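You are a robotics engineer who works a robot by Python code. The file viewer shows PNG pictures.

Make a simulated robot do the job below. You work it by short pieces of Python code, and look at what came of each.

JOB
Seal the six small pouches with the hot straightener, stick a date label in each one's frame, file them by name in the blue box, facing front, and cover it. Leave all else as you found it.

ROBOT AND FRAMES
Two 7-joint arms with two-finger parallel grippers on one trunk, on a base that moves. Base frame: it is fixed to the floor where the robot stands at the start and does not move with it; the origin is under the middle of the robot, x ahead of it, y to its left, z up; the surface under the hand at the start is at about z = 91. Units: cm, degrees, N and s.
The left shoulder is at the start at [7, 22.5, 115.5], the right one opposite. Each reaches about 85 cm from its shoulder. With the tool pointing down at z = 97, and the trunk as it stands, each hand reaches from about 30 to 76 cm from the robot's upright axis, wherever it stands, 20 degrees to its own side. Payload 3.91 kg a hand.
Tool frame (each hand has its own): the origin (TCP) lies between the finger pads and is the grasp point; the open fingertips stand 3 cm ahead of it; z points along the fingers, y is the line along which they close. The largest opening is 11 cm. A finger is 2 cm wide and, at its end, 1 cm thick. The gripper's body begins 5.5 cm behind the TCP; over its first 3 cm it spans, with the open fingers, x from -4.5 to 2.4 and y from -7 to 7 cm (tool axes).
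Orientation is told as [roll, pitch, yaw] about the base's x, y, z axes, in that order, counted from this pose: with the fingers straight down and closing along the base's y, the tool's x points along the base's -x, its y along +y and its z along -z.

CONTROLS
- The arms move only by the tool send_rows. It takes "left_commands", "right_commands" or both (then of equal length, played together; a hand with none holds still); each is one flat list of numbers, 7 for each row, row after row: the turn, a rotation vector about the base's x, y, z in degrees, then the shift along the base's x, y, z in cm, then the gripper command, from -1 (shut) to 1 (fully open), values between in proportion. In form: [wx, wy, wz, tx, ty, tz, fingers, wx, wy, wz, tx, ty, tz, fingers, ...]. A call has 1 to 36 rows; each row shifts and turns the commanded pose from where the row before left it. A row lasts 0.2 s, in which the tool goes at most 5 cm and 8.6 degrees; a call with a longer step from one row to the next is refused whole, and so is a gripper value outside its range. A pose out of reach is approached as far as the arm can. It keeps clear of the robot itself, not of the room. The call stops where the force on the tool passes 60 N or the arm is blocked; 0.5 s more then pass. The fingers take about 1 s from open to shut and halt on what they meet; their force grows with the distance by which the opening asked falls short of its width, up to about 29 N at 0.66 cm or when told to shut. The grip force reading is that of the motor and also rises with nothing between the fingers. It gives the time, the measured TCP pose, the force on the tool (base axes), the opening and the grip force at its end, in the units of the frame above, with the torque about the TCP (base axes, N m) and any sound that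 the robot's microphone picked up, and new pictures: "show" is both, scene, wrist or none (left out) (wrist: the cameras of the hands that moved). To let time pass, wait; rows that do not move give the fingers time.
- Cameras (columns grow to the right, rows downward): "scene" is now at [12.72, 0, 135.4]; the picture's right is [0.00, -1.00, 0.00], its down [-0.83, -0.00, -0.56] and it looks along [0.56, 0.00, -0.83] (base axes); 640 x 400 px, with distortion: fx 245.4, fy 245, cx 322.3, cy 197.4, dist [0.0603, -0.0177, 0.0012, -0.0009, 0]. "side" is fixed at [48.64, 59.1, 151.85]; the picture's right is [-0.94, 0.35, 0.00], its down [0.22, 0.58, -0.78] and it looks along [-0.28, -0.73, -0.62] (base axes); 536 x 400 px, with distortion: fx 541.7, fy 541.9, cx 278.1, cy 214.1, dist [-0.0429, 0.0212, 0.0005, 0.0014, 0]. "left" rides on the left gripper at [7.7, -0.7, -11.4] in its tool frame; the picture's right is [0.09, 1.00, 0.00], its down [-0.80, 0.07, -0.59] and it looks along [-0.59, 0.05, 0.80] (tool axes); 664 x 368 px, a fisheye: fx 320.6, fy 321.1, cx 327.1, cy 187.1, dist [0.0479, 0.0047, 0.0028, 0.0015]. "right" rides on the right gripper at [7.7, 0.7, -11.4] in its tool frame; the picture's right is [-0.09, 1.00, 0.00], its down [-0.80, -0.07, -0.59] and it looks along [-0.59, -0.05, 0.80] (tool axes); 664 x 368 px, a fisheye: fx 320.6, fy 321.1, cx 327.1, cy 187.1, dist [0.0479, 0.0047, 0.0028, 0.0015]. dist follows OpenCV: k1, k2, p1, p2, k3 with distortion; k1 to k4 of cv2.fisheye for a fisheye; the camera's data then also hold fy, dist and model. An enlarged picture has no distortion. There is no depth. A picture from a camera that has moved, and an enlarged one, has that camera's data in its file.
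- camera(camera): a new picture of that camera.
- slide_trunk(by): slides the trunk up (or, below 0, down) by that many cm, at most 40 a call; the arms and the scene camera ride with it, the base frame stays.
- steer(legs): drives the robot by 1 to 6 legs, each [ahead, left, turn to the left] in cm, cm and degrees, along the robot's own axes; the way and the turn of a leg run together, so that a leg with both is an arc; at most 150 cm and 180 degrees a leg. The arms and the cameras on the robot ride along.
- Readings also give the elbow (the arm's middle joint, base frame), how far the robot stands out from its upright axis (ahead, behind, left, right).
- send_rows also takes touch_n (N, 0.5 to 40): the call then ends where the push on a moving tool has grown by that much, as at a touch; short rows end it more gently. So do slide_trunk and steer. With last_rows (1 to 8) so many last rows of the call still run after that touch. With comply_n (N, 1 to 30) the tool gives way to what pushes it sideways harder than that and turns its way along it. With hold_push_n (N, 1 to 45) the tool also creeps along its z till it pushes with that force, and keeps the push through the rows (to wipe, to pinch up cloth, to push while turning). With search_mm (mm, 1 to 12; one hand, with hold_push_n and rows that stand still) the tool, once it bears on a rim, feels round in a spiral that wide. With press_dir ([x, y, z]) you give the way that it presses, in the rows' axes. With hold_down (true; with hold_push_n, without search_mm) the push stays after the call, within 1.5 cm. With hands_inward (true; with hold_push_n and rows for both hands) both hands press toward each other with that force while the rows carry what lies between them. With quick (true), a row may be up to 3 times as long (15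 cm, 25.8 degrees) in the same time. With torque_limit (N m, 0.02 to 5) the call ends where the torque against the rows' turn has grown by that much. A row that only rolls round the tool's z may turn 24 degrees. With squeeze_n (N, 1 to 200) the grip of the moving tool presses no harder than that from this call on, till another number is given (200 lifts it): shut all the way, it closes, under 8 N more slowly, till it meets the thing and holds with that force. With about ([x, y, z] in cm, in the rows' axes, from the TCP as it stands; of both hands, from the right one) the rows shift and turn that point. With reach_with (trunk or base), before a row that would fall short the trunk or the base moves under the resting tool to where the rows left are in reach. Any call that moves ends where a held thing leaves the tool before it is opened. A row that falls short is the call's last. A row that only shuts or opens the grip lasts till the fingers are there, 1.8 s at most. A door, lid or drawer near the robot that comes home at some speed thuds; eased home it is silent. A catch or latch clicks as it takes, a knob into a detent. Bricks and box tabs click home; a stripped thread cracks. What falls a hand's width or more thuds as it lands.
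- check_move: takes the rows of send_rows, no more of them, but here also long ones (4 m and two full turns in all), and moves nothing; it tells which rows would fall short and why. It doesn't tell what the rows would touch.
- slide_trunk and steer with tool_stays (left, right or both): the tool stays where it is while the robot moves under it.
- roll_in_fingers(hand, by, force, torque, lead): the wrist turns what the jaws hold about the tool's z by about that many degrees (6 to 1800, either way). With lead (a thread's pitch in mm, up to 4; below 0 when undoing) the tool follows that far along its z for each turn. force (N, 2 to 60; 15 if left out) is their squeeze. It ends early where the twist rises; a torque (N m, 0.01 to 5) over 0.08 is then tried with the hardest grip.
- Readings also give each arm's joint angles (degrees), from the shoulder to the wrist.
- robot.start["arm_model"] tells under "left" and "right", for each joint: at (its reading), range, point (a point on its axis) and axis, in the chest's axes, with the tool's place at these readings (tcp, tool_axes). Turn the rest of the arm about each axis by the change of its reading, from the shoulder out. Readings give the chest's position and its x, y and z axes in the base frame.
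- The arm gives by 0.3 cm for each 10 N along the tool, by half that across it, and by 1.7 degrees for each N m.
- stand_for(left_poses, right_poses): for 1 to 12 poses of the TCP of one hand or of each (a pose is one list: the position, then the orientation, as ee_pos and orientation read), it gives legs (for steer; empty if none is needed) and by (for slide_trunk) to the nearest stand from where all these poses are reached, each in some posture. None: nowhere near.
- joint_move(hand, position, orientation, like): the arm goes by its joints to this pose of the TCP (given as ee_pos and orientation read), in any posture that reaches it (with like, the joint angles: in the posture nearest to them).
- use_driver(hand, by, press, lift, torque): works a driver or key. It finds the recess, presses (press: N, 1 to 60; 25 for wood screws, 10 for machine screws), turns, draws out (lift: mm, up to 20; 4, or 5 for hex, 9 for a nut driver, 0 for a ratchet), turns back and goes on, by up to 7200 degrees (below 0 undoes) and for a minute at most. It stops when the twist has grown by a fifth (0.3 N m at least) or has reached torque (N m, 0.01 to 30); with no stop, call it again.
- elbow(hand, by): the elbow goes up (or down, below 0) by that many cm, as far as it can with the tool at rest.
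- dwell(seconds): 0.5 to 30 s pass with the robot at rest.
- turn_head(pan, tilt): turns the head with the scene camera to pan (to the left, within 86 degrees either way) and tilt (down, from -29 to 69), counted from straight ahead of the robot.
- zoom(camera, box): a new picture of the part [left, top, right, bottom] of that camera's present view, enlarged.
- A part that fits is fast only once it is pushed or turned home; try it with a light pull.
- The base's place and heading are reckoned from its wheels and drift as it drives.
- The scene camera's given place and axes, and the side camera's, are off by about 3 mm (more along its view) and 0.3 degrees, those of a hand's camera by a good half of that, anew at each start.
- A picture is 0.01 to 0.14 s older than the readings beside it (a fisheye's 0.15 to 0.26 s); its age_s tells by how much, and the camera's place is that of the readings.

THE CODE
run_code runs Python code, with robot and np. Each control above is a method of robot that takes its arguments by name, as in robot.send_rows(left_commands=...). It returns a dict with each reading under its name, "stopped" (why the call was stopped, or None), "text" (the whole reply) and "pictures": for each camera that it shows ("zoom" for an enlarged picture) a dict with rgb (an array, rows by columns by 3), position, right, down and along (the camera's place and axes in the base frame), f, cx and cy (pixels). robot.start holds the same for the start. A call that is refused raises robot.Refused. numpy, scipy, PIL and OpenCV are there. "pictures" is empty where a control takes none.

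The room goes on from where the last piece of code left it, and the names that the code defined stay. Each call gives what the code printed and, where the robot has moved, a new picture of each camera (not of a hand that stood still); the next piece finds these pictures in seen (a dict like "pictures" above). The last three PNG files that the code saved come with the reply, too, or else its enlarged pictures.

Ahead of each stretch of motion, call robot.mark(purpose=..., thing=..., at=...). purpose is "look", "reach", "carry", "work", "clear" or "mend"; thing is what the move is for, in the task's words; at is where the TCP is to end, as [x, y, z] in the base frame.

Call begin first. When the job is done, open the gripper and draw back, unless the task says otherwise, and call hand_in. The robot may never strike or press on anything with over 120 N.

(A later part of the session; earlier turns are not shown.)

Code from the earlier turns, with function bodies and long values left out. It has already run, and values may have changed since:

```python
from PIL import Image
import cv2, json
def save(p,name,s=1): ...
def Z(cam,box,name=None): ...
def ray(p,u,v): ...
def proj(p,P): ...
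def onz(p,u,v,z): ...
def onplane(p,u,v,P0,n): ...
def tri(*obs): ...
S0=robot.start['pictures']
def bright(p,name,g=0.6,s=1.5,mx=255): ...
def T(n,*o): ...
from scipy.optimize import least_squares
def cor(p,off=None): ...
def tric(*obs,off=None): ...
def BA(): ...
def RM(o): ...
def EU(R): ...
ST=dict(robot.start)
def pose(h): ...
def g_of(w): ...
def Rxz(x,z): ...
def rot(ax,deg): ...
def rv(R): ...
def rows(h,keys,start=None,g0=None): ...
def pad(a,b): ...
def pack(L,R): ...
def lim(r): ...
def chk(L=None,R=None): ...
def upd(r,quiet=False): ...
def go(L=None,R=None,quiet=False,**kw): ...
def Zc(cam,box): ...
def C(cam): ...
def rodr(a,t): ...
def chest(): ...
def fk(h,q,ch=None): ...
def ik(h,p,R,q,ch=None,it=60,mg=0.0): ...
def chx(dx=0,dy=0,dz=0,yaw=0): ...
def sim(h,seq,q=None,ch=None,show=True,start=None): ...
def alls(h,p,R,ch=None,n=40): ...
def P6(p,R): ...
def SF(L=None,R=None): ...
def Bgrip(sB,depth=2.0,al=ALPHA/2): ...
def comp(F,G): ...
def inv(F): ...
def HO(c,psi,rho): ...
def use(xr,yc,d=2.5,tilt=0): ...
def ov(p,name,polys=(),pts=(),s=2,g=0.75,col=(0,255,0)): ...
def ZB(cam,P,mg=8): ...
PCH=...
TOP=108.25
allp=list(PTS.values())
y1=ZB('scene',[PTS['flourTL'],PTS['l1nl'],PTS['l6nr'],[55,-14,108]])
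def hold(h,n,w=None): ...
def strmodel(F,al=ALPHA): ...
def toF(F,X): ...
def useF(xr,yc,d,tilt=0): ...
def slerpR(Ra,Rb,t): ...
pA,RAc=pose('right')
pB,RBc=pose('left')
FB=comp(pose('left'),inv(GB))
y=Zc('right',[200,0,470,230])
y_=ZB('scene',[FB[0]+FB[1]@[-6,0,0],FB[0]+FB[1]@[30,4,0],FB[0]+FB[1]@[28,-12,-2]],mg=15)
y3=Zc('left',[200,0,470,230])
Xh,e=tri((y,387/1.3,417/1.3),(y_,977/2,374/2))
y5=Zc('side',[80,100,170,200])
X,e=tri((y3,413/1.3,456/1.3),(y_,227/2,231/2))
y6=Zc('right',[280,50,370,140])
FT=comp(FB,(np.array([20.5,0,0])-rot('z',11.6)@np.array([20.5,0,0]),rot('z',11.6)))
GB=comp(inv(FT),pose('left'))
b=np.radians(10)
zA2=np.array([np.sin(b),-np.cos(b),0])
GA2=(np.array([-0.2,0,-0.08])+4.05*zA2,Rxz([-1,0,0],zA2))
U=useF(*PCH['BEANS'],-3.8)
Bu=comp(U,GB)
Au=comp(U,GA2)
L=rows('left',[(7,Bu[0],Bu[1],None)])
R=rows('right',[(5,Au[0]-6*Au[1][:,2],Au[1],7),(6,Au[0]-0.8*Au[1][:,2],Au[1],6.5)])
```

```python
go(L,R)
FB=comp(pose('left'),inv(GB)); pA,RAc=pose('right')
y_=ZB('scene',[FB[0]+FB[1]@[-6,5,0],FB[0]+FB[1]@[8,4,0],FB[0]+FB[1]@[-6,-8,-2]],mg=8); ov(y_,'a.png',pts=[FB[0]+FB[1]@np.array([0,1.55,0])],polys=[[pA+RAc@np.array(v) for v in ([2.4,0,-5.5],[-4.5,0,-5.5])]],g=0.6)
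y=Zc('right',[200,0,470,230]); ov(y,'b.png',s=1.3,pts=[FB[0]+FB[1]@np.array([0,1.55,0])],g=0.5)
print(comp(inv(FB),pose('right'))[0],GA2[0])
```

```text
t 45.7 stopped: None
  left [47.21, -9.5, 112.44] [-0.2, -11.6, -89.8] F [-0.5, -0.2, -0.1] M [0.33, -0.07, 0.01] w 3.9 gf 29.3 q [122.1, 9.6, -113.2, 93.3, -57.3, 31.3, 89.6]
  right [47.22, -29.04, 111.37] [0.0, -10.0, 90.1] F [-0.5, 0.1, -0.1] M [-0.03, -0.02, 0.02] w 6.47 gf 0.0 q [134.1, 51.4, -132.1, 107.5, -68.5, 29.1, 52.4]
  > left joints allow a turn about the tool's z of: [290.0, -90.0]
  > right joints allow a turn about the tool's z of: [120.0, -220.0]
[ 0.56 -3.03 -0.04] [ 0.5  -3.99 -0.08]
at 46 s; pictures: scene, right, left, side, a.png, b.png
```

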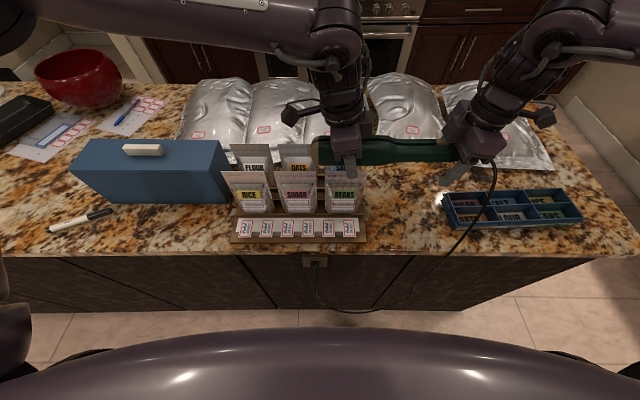

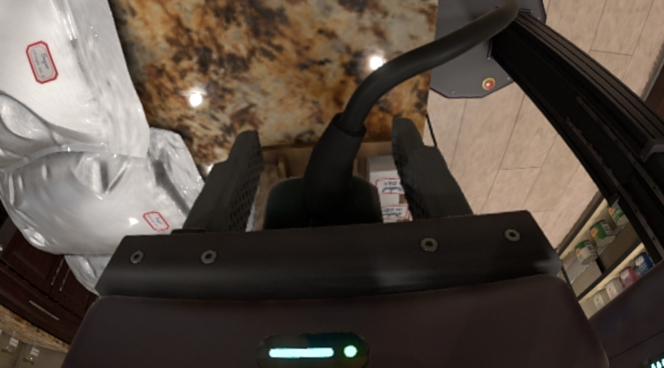

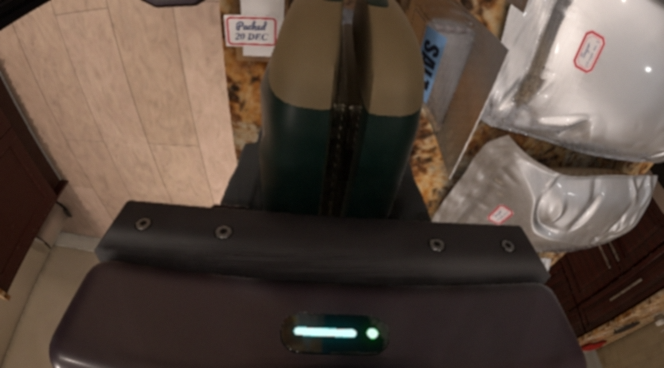

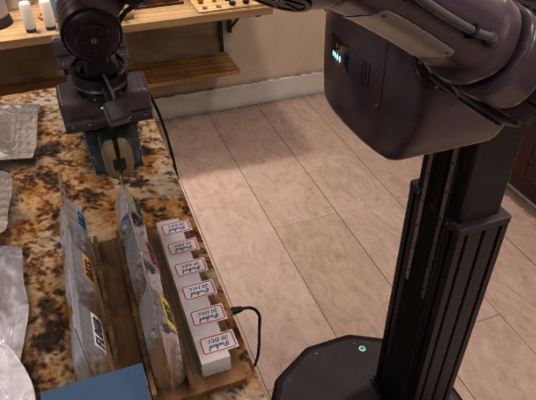

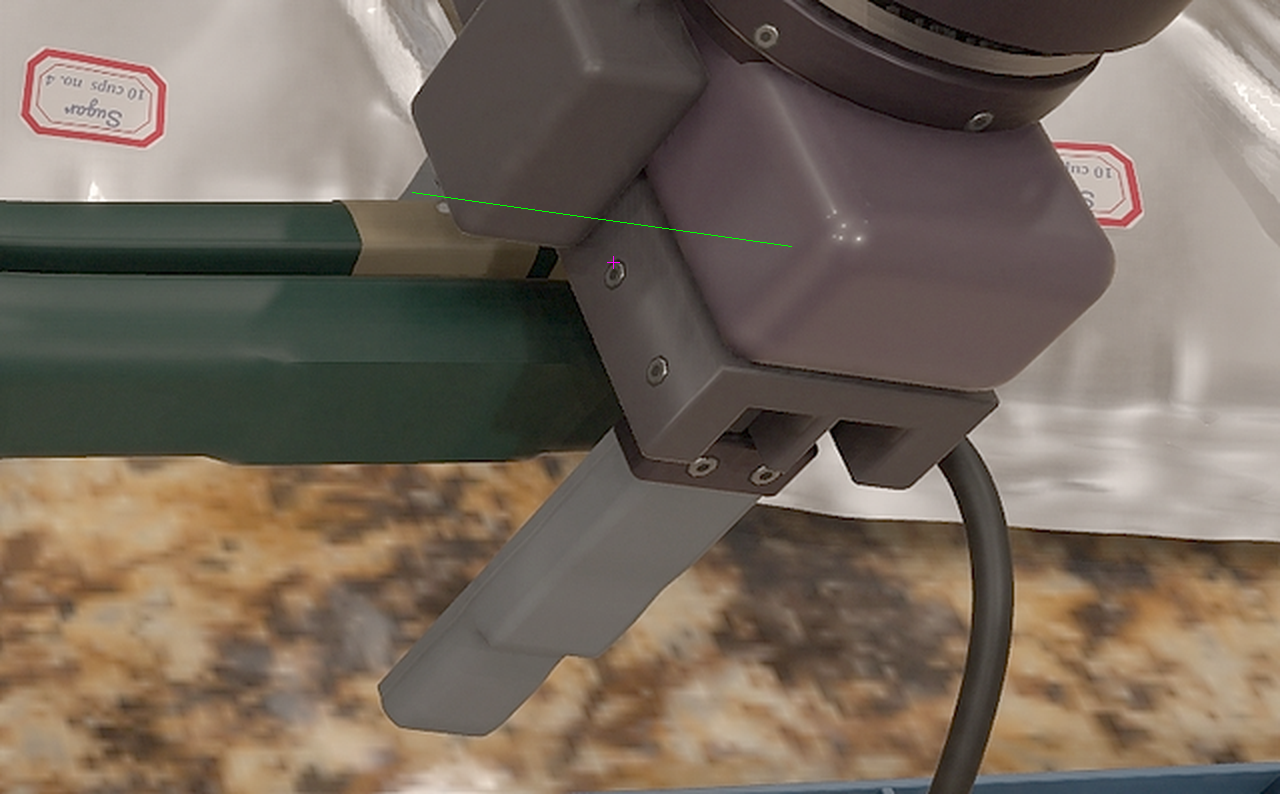

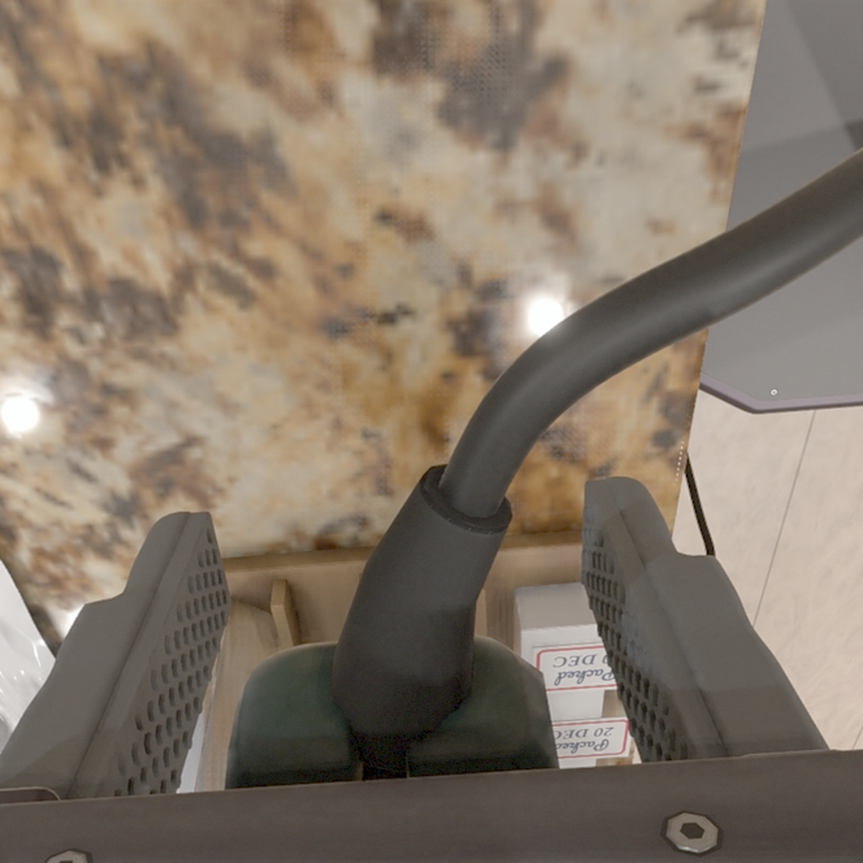

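```python
Au=comp(FB,GA2)
R=np.vstack([rows('right',[(3,Au[0],Au[1],5.6)]),hold('right',1,0),hold('right',2,0)])
go(R=R)
yB1=Zc('left',[230,0,450,200]); ov(yB1,'a.png',s=1.2,g=0.6)
robot.mark(purpose='work',thing='hot straightener: open its jaws over the BEANS pouch',at=[float(v) for v in pose('left')[0]])
L=np.vstack([hold('left',1,w) for w in (3.75,4.15,4.5,4.85,5.2,5.2,5.2,5.2)])
r=go(L); print(r['left_mean force'],r['right_mean force'])
yB2=Zc('left',[230,0,450,200]); ov(yB2,'b.png',s=1.2,g=0.6)
y5=Zc('side',[80,100,170,200]); ov(y5,'c.png',s=1.8)
```

```text
t 47.7 stopped: None
  left [47.21, -9.5, 112.43] [-0.3, -11.5, -89.9] F [-1.5, 0.2, -0.3] M [0.37, -0.03, -0.07] w 3.9 gf 29.1 q [122.1, 9.5, -113.3, 93.2, -57.4, 31.4, 89.5]
  right [47.26, -29.07, 110.33] [0.2, -10.0, 90.0] F [-0.6, -1.7, 0.0] M [-0.04, -0.03, -0.01] w 3.93 gf 29.6 q [131.5, 52.2, -130.6, 107.3, -68.9, 27.5, 51.9]
  > right joints allow a turn about the tool's z of: [120.0, -220.0]
t 50.1 stopped: None
  left [47.22, -9.52, 112.48] [-0.4, -12.1, -89.9] F [-0.2, -0.9, -0.8] M [0.04, -0.02, 0.03] w 5.24 gf 2.3 q [121.8, 10.1, -113.0, 93.5, -57.0, 31.2, 89.4]
  right [47.19, -29.04, 110.3] [0.3, -9.7, 90.0] F [1.4, 2.1, 0.1] M [-0.13, -0.01, -0.1] w 4.0 gf 28.7 q [131.4, 52.0, -130.6, 107.3, -68.9, 27.3, 52.1]
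  > left joints allow a turn about the tool's z of: [290.0, -90.0]
[-0.37, -0.29, -0.92] [0.26, 0.28, -0.01]
at 50 s; pictures: scene, right, left, side, a.png, b.png, c.png
```

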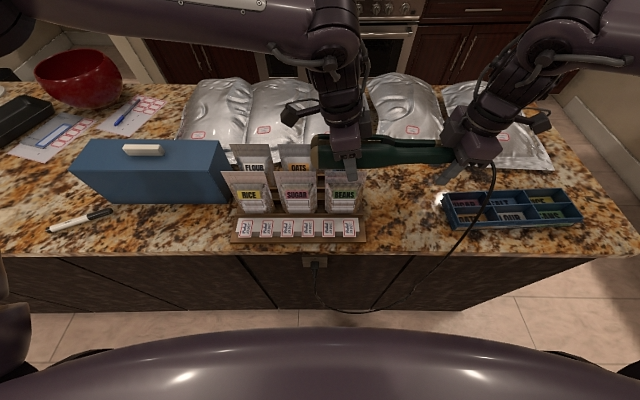

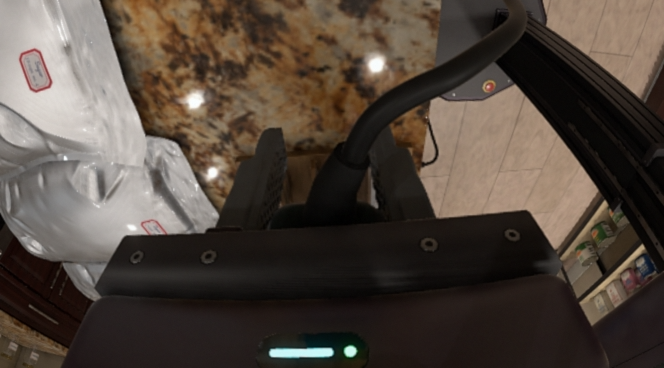

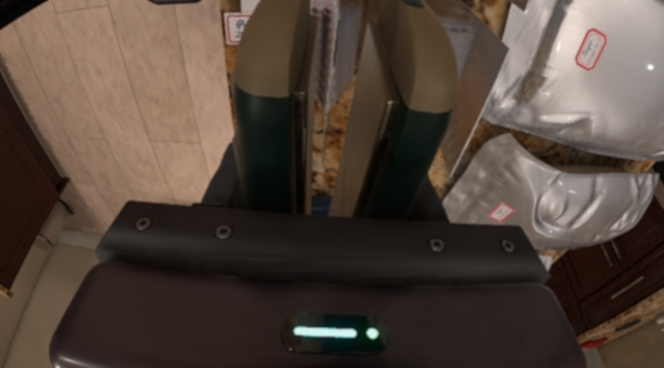

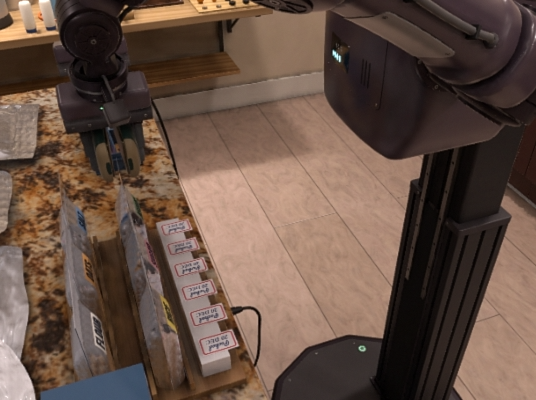

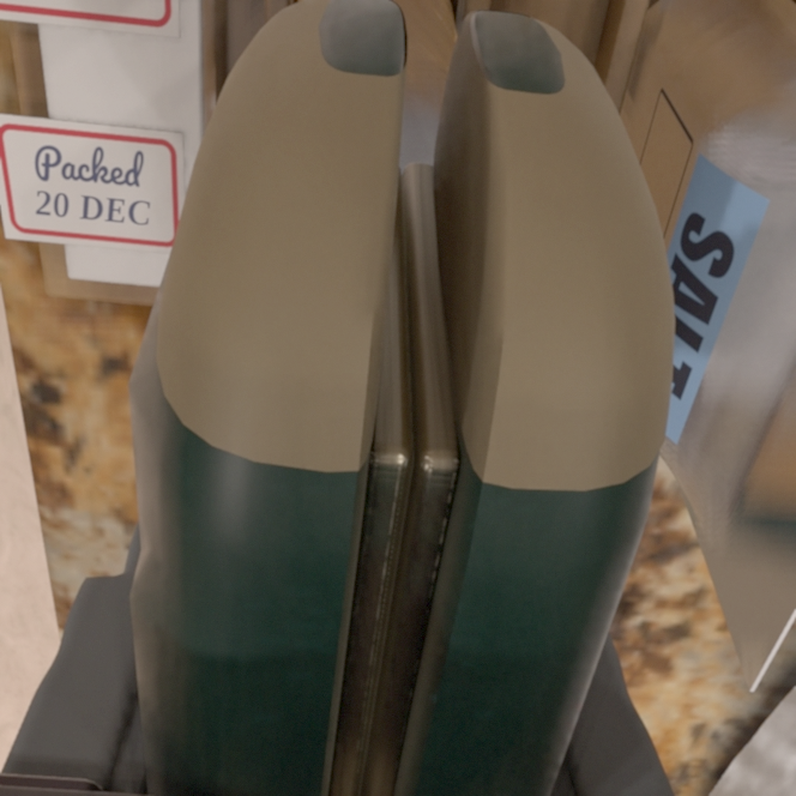

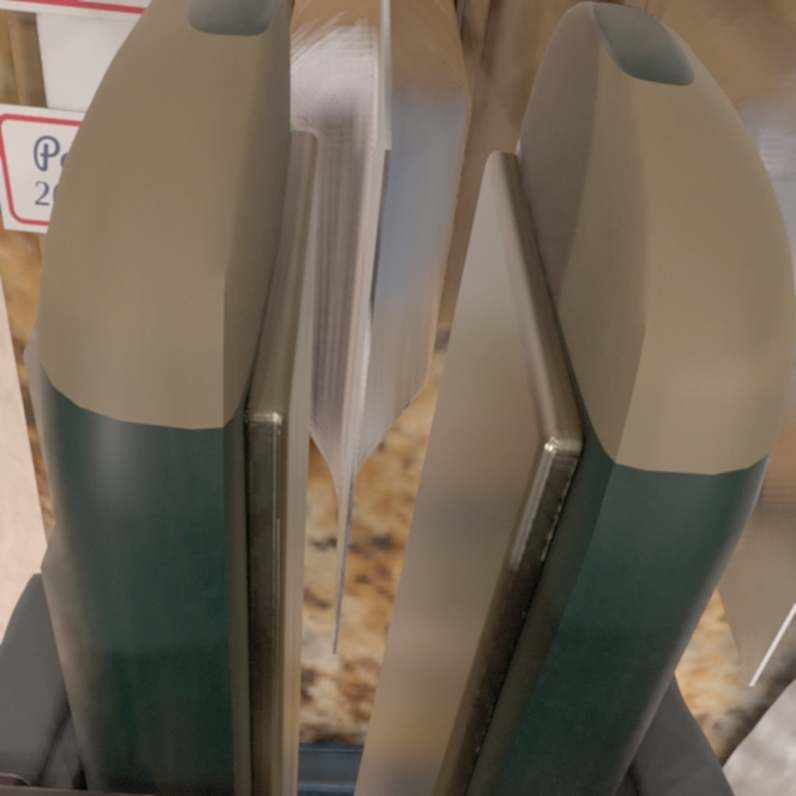

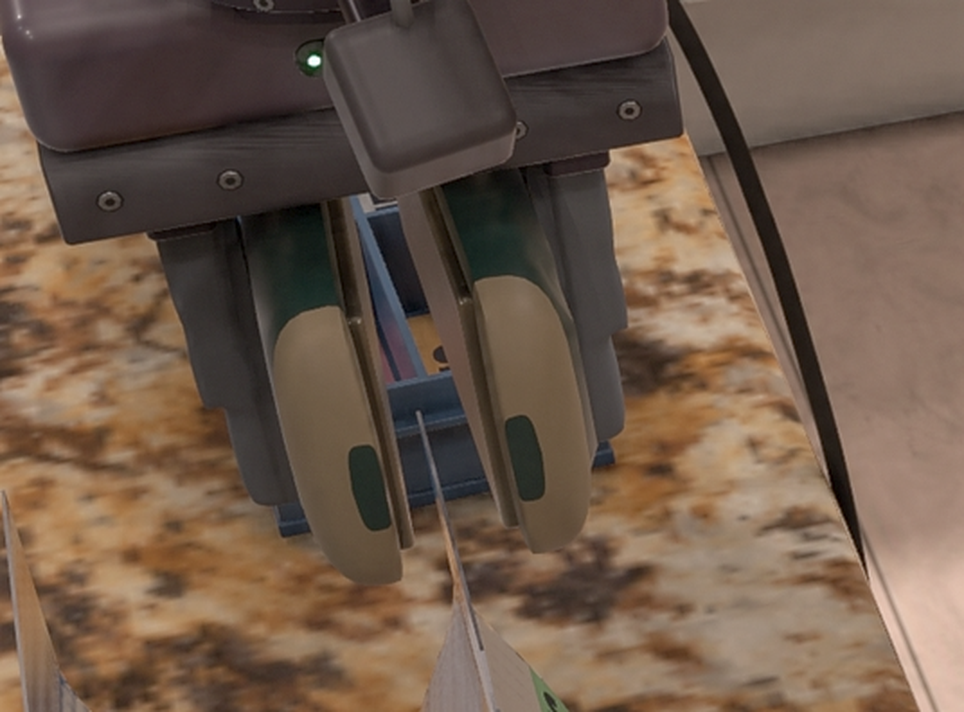

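```python
def fitF(z,uvs,s,Fg):
    # uvs: far corners of the plates: lower top, upper top, lower bottom, upper bottom
    def model(x):
        F=comp(Fg,(np.array([x[0],0,0]),rot('z',x[1])@rot('y',x[2])))
        P=[F[0]+F[1]@np.array([26.5,w,sg*x[3]]) for w in (2.4,-2.4) for sg in (-1,1)]
        return F,np.array(P)
    def res(x): return np.r_[(proj(z,model(x)[1])*s-np.array(uvs)).ravel(),x[0]*20]
    o=least_squares(res,[0,0,0,0.8]); print('fit ds,pitch,yaw,halfgap',o.x,'res',o.fun[:8].round(0)); return model(o.x)[0]
Fg=comp(pose('right'),inv(GA2)); Fg=(Fg[0],useF(0,0,0)[1])
FS=fitF(yB2,[(279,415),(547,443),(317,133),(490,153)],1.2,Fg)
print('hinge',FS[0],'plate centre',FS[0]+FS[1]@[20.5,0,0],FS[1])
GB=comp(inv(FS),pose('left')); GA2=comp(inv(FS),pose('right')); print(GB[0],GA2[0])
def both(keys,wl=None):
    """keys: (n, frame)"""
    L=rows('left',[(n,*comp(F,GB),wl) for n,F in keys]); R=rows('right',[(n,*comp(F,GA2),None) for n,F in keys]); return L,R
U=useF(*PCH['BEANS'],2.9)
robot.mark(purpose='work',thing='seal the BEANS pouch',at=[float(v) for v in comp(U,GB)[0]])
L,R=both([(8,U)]); print(lim(L),lim(R))
go(L,R)
yB=Zc('left',[230,0,450,200]); 
def flap(n):
    x,yc=PCH[n]; return [[x,yc+4.58,104.1],[x,yc+4.58,TOP],[x,yc-4.58,TOP],[x,yc-4.58,104.1]]
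def plates(F,hg=0.0): return [[F[0]+F[1]@np.array([s_,w,sg*hg*s_/26.5]) for s_,w in ((14.5,2.4),(26.5,2.4),(26.5,-2.4),(14.5,-2.4))] for sg in (-1,1)]
Fn=comp(pose('left'),inv(GB))
ov(yB,'a.png',s=1.2,g=0.6,polys=[flap('BEANS')]+plates(Fn,0.8))
y_=ZB('scene',[[47,-20,104],[47,0,113],[45,0,98]],mg=8); ov(y_,'b.png',g=0.6,polys=[flap('BEANS')]+plates(Fn))
```

```text
fit ds,pitch,yaw,halfgap [ 0.13 -0.02  0.6   0.84] res [ 0.  3. -2. -3. -1.  2.  3. -2.]
hinge [ 47.29 -29.39 114.29] plate centre [ 47.08  -8.89 114.28] [[-0.01  0.    1.  ]
 [ 1.    0.    0.01]
 [-0.    1.   -0.  ]]
[19.87 -1.8   0.14] [ 0.35 -3.99 -0.1 ]
(8, np.float64(0.1), np.float64(1.1)) (8, np.float64(0.1), np.float64(1.1))
t 52.1 stopped: None
  left [47.18, -9.62, 105.96] [-0.3, -12.3, -90.3] F [-1.5, -1.3, -0.1] M [-0.02, -0.05, 0.02] w 5.24 gf 2.4 q [115.4, 8.5, -117.4, 93.5, -51.7, 24.5, 89.3]
  right [47.14, -29.14, 103.54] [0.0, -9.7, 89.5] F [1.8, 0.8, 0.4] M [-0.15, -0.02, -0.19] w 4.0 gf 28.8 q [117.7, 55.0, -124.9, 107.0, -66.7, 17.3, 51.2]
  > left joints allow a turn about the tool's z of: [280.0, -100.0]
  > right joints allow a turn about the tool's z of: [120.0, -230.0]
at 52 s; pictures: scene, right, left, side, a.png, b.png
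```

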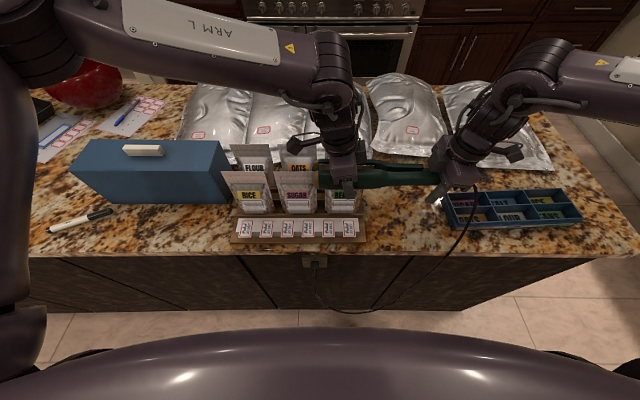

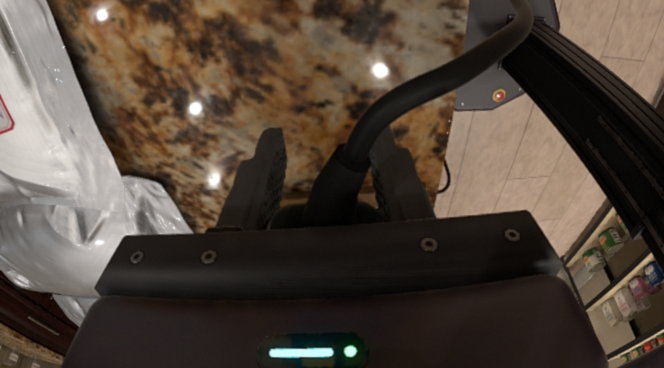

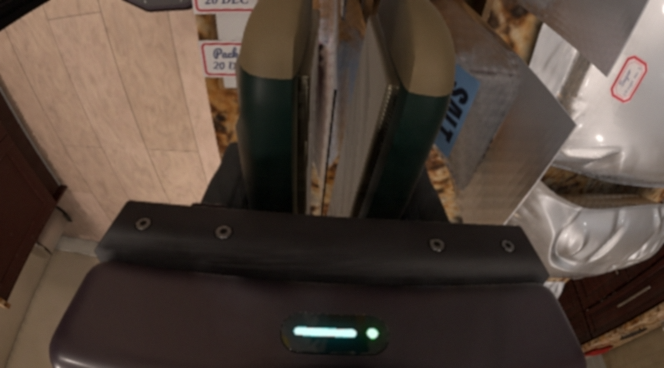

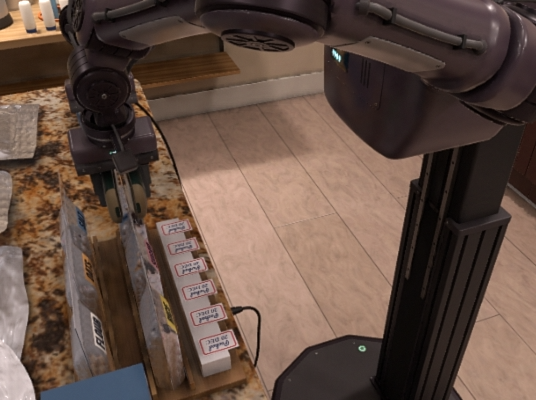

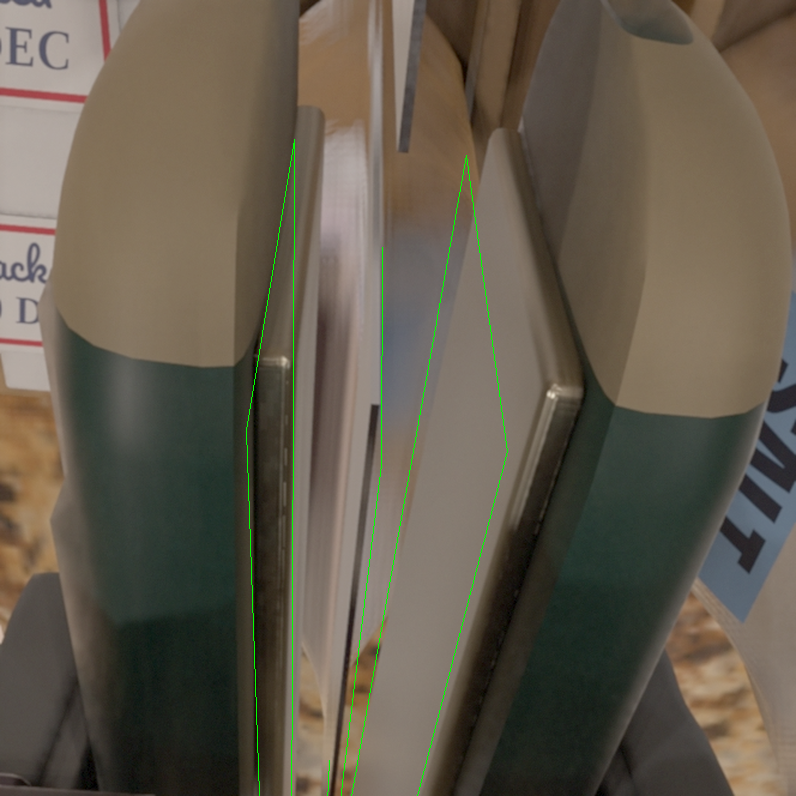

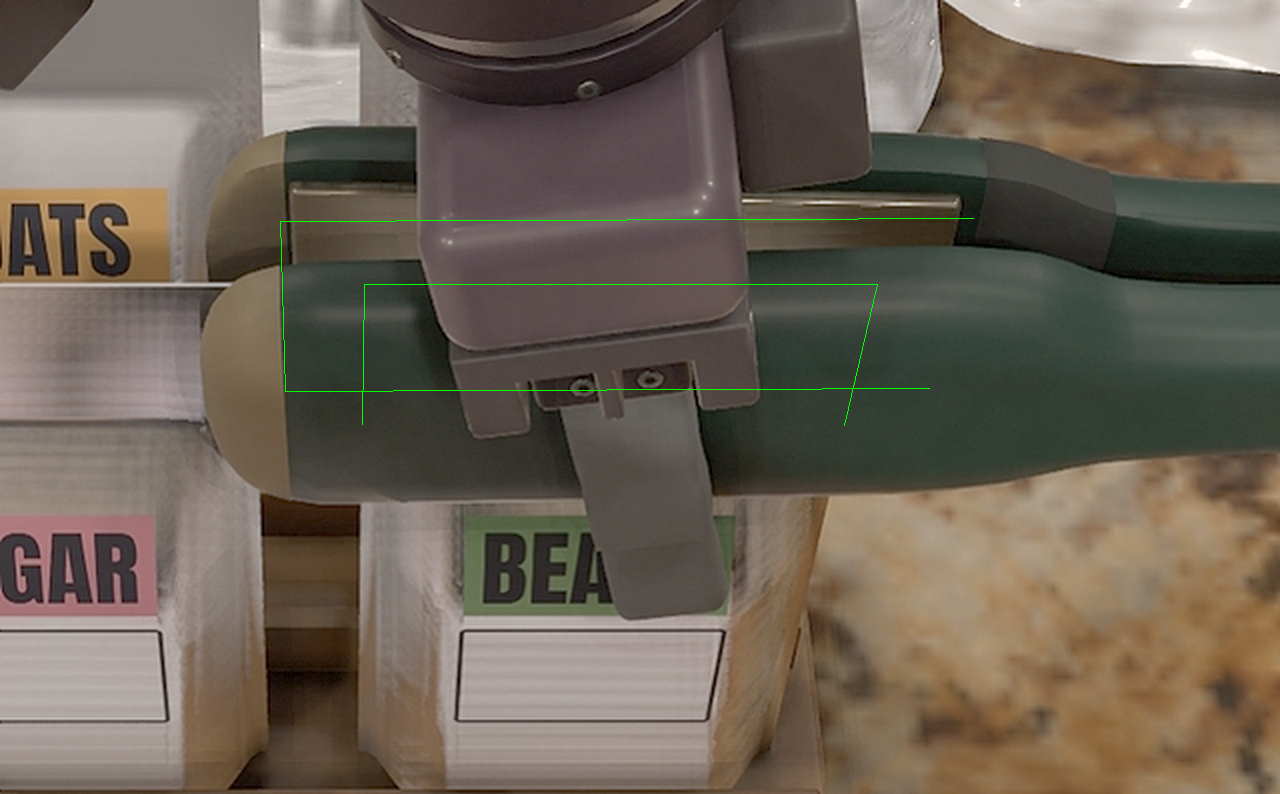

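```python
def camtool(z,h):
    p,R=pose(h); return R.T@(z['position']-p), R.T@z['along'], R.T@z['right']
print(camtool(yB,'left'), yB['age_s'])
p0=cor(S0['left']); P0=np.array(robot.start['left_ee_pos']);Q0=RM(robot.start['left_orientation']); print(Q0.T@(p0['position']-P0),Q0.T@p0['along'],Q0.T@p0['right'])
yB=Zc('left',[230,0,450,200]); print(camtool(yB,'left'),yB['age_s'])
ov(yB,'a.png',s=1.2,g=0.6,polys=[flap('BEANS')]+plates(Fn,0.8))
```

```text
(array([  7.87,  -0.61, -11.45]), array([-0.59,  0.05,  0.8 ]), array([0.09, 1.  , 0.  ])) 0.252
[  7.6   -0.66 -11.47] [-0.59  0.05  0.81] [ 0.09  1.   -0.  ]
(array([  7.87,  -0.61, -11.45]), array([-0.59,  0.05,  0.8 ]), array([0.09, 1.  , 0.  ])) 0.252
at 52 s; pictures: a.png
```

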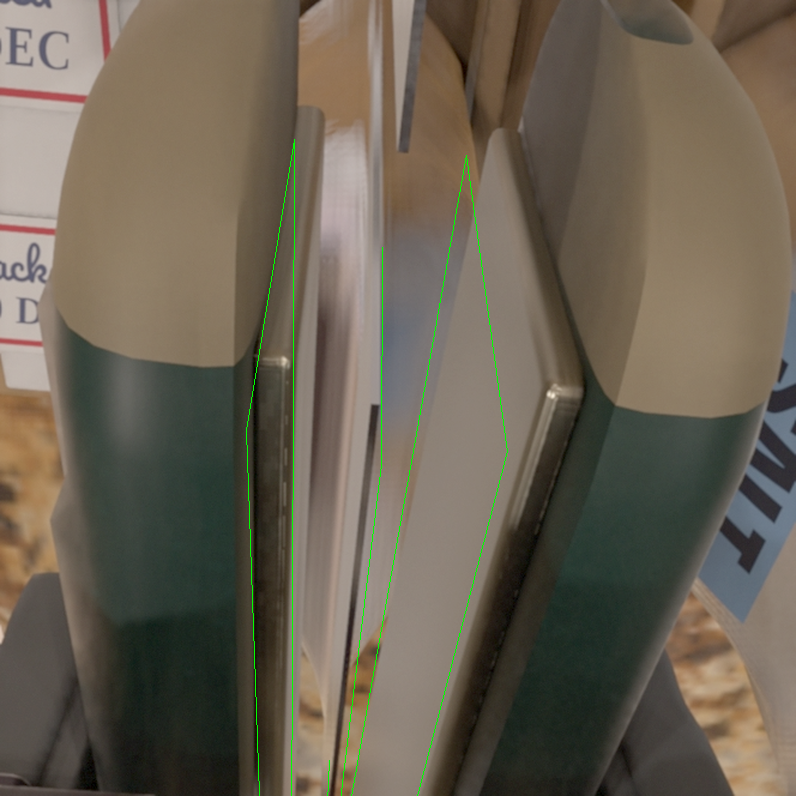

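```python
yS0=y1
def clamp(n=13):
    L=np.vstack([hold('left',1,4.5),hold('left',1,0),hold('left',n,0)]+[hold('left',1,w) for w in (3.75,4.2,4.7,5.2)])
    t0=ST['time']; r=go(L); print('took',round(r['time']-t0,1)); return r
clamp()
U=useF(*PCH['BEANS'],-1.5)
robot.mark(purpose='clear',thing='BEANS pouch, sealed',at=[float(v) for v in comp(U,GB)[0]])
L,R=both([(6,U)]); go(L,R)
y_=ZB('scene',[[47,-20,104],[47,4,113],[45,4,98]],mg=8); ov(y_,'a.png',g=0.75)
yB=Zc('left',[230,0,450,200]); ov(yB,'b.png',s=1.2,g=0.6)
y5=Zc('side',[90,140,170,230]); ov(y5,'c.png',s=1.8)
```

```text
t 57.0 stopped: None
  left [47.19, -9.62, 105.97] [-0.3, -11.9, -90.2] F [-1.7, 0.1, 0.2] M [-0.02, -0.06, 0.01] w 5.25 gf 1.9 q [115.4, 8.2, -117.3, 93.2, -52.2, 24.7, 89.2]
  right [47.14, -29.17, 103.53] [0.0, -9.7, 89.5] F [1.6, -0.9, -0.1] M [-0.08, 0.01, -0.19] w 4.0 gf 28.8 q [117.7, 55.1, -124.9, 107.0, -66.7, 17.3, 51.0]
  > left joints allow a turn about the tool's z of: [280.0, -100.0]
took 4.9
t 59.3 stopped: None
  left [47.36, -9.7, 110.24] [-0.3, -12.3, -90.8] F [-1.6, -1.0, -0.4] M [0.01, -0.05, 0.0] w 5.27 gf 2.7 q [119.4, 9.4, -114.3, 92.9, -55.4, 29.1, 88.4]
  right [47.01, -29.27, 108.46] [0.5, -9.3, 89.1] F [0.6, 2.3, -0.5] M [-0.18, 0.06, -0.36] w 3.99 gf 29.1 q [122.6, 55.3, -121.8, 107.1, -73.4, 22.0, 51.2]
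  > left joints allow a turn about the tool's z of: [280.0, -90.0]
  > right joints allow a turn about the tool's z of: [120.0, -230.0]
at 59 s; pictures: scene, right, left, side, a.png, b.png, c.png
```

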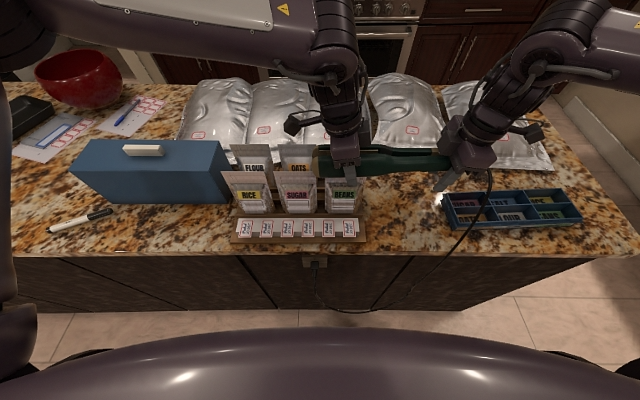

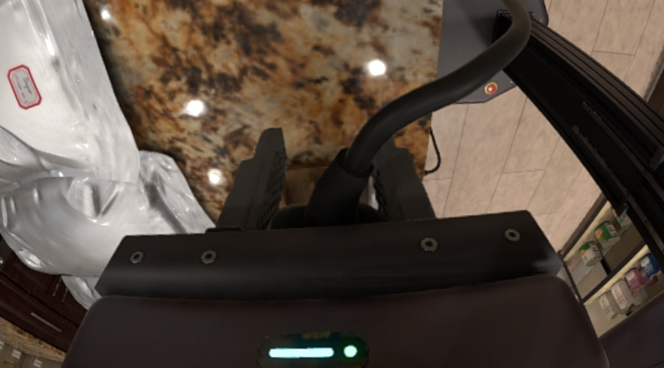

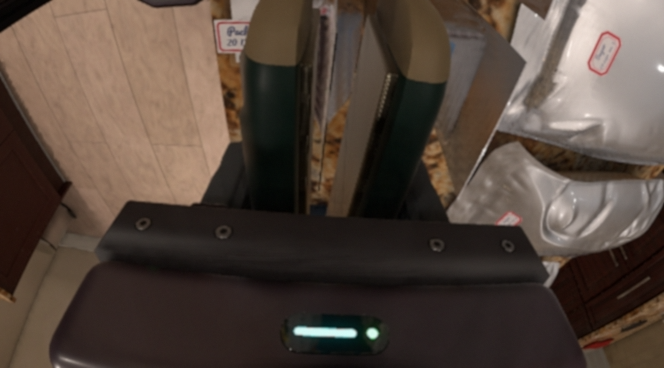

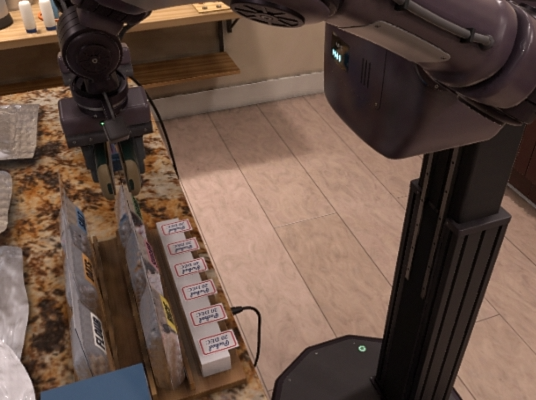

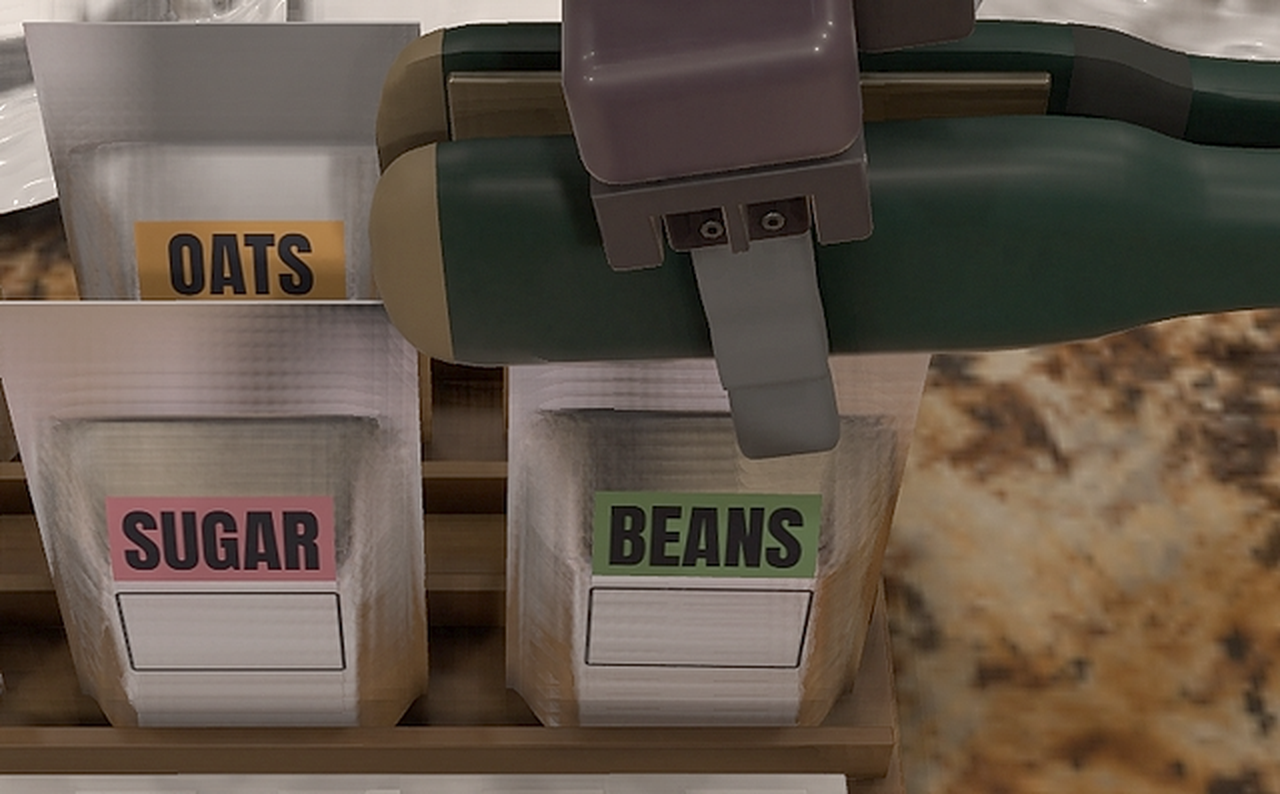

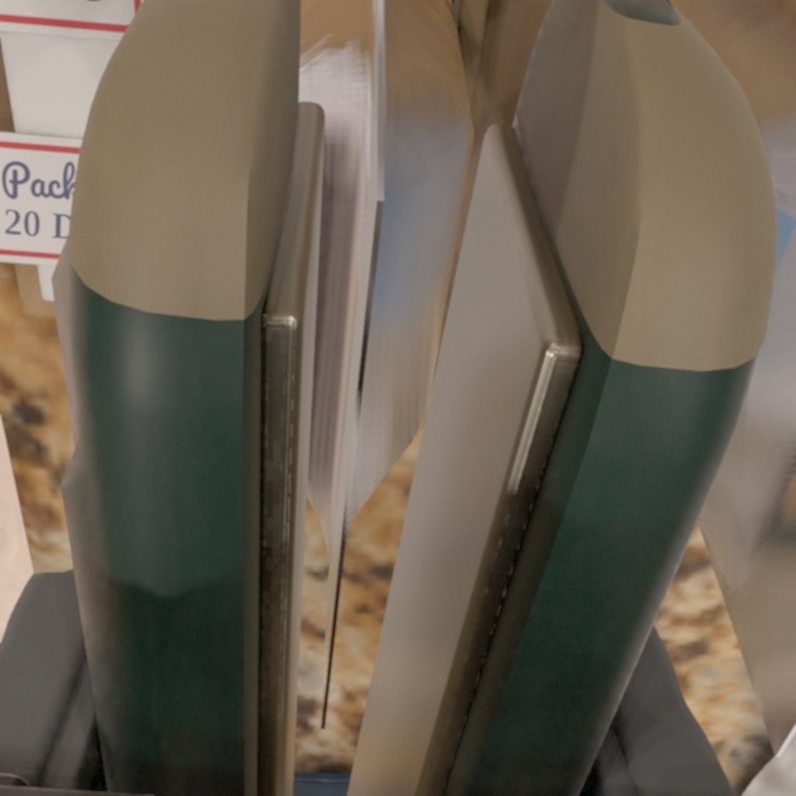

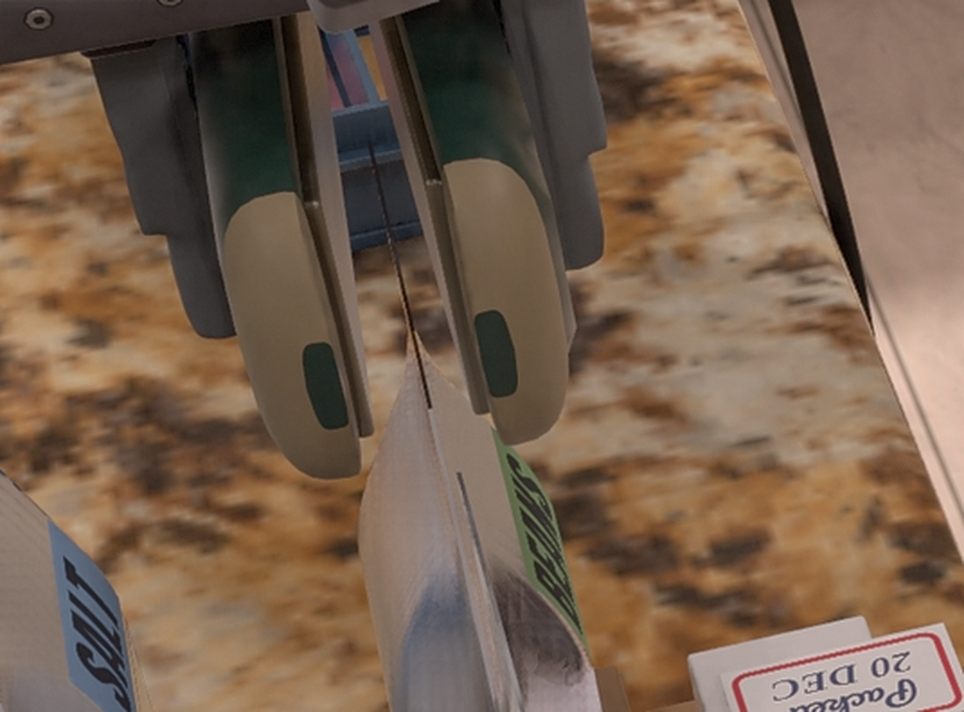

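```python
U=useF(*PCH['SUGAR'],-1.7)
robot.mark(purpose='carry',thing='hot straightener, to the SUGAR pouch',at=[float(v) for v in comp(U,GB)[0]])
L,R=both([(9,U)]); go(L,R); print(comp(U,GB)[0],comp(U,GA2)[0])
y_=ZB('scene',[[47,-15,104],[47,4,111],[45,4,99]],mg=6); ov(y_,'a.png',g=0.75)
yB=Zc('left',[230,0,450,200]); ov(yB,'b.png',s=1.2,g=0.6)
```

```text
t 61.6 stopped: None
  left [47.2, 1.54, 110.59] [-0.5, -12.0, -90.3] F [-0.1, 0.6, -0.4] M [-0.02, 0.0, -0.02] w 5.25 gf 1.9 q [124.7, 26.6, -120.5, 105.0, -55.6, 28.8, 80.8]
  right [46.97, -17.96, 108.38] [0.4, -10.3, 89.9] F [-0.1, 0.3, 0.1] M [-0.16, -0.11, 0.09] w 3.99 gf 29.0 q [118.0, 40.8, -116.1, 107.8, -67.0, 22.0, 67.5]
  > left joints allow a turn about the tool's z of: [260.0, -100.0]
  > right joints allow a turn about the tool's z of: [110.0, -250.0]
[ 47.32   1.52 110.55] [ 47.08 -18.   108.36]
at 62 s; pictures: scene, right, left, side, a.png, b.png
```

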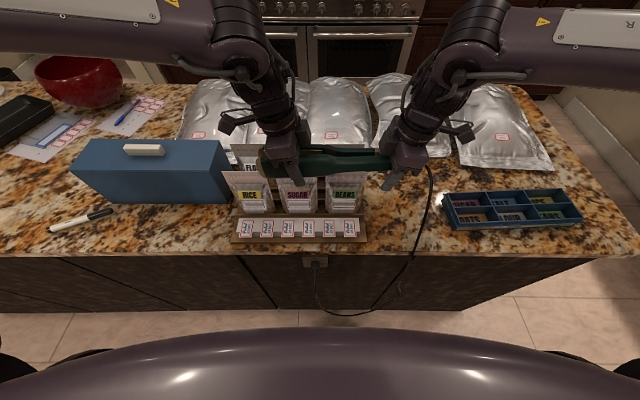

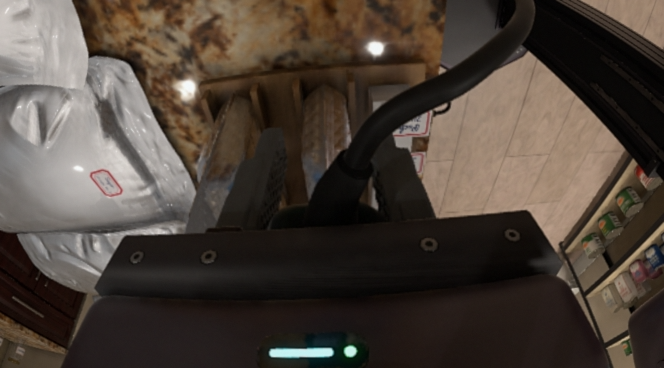

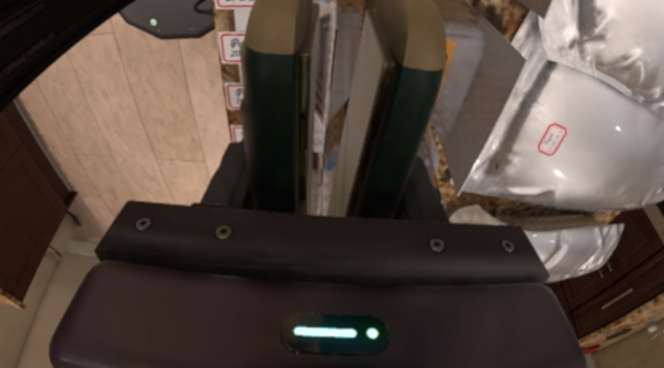

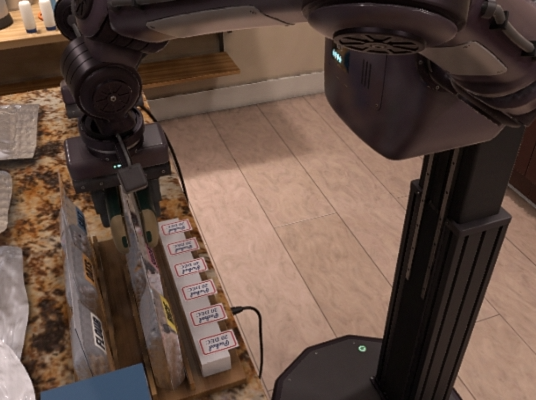

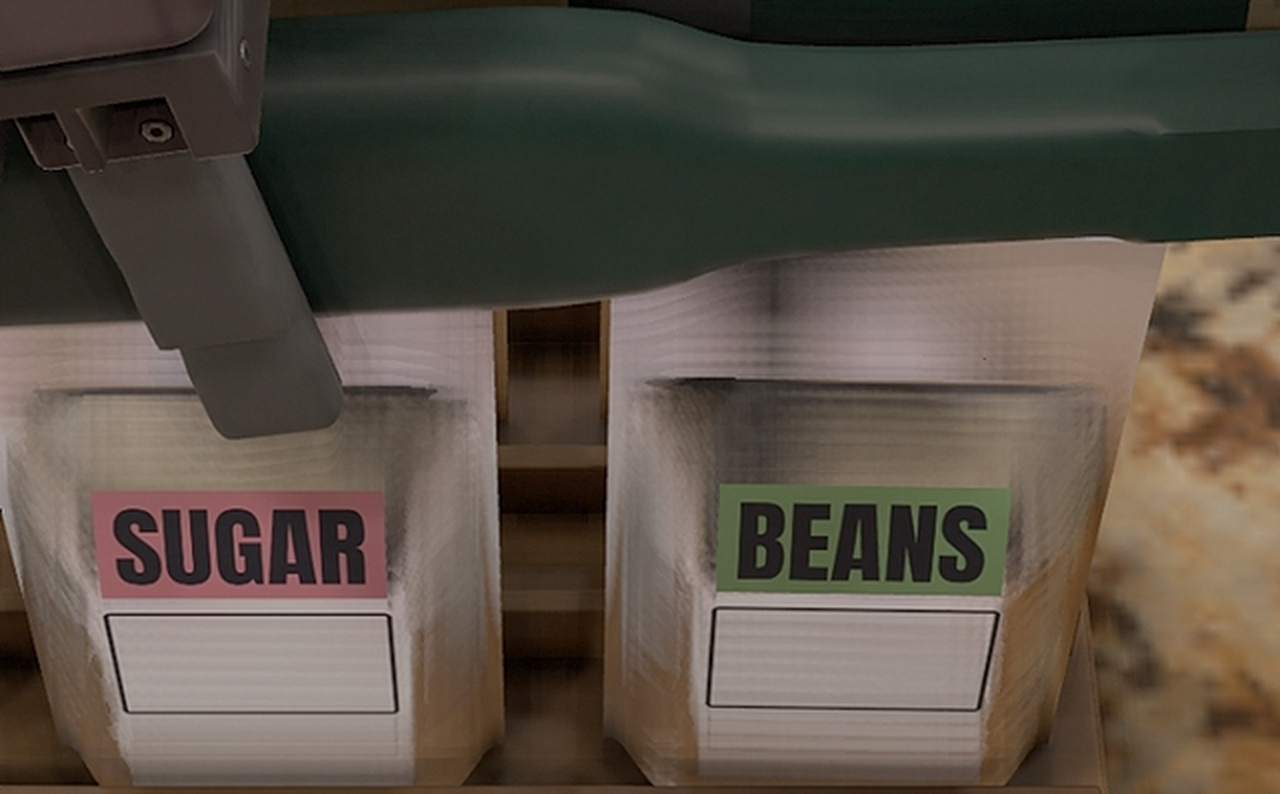

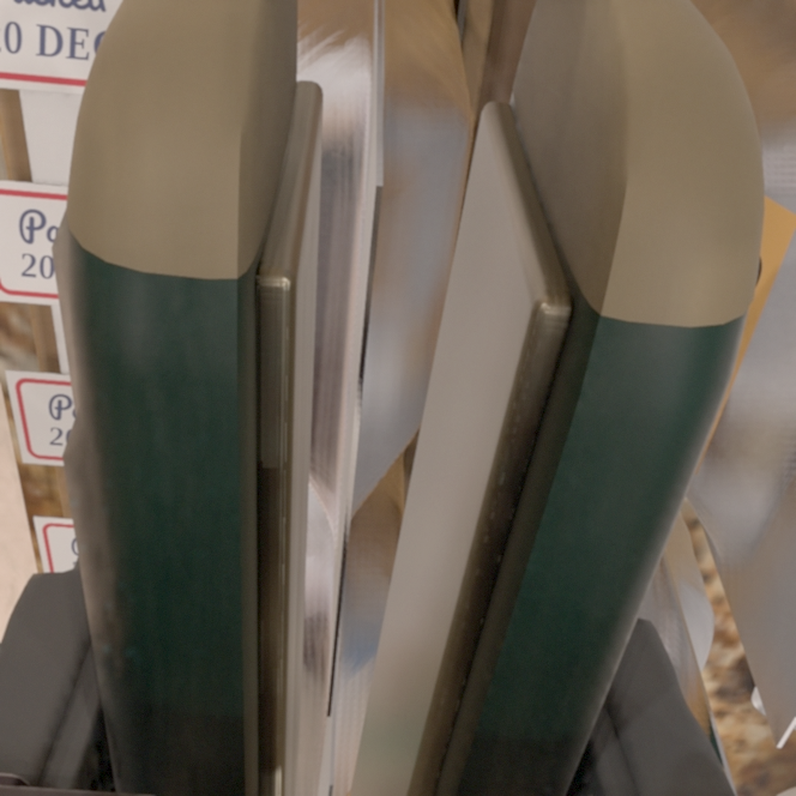

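```python
def rect(z,P0,ex,ey,W,H,res=90):
    u,v=np.meshgrid(np.arange(int(W*res))/res,np.arange(int(H*res))/res)
    P=np.array(P0)+u[...,None]*np.array(ex)+v[...,None]*np.array(ey)
    uv=proj(z,P.reshape(-1,3)).reshape(u.shape+(2,)).astype('float32')
    return cv2.remap(np.asarray(z['rgb']),uv[...,0],uv[...,1],cv2.INTER_CUBIC)
yz=ZB('scene',[[47,-14,103],[47,-4,109]],mg=3)
A=rect(yz,[47.1,-3.5,109.3],[0,-1,0],[0,0,-1],11,6.5); B=rect(yS0,[47.1,-3.5,109.3],[0,-1,0],[0,0,-1],11,6.5)
Image.fromarray(np.clip(np.vstack([A,B])*1.5,0,255).astype('uint8')).save('a.png')
yr=Zc('right',[270,70,400,200]); ov(yr,'b.png',s=1.3,g=0.6)
y5=Zc('side',[90,170,180,270]); ov(y5,'c.png',s=1.8)
```

```text
at 62 s; pictures: a.png, b.png, c.png
```

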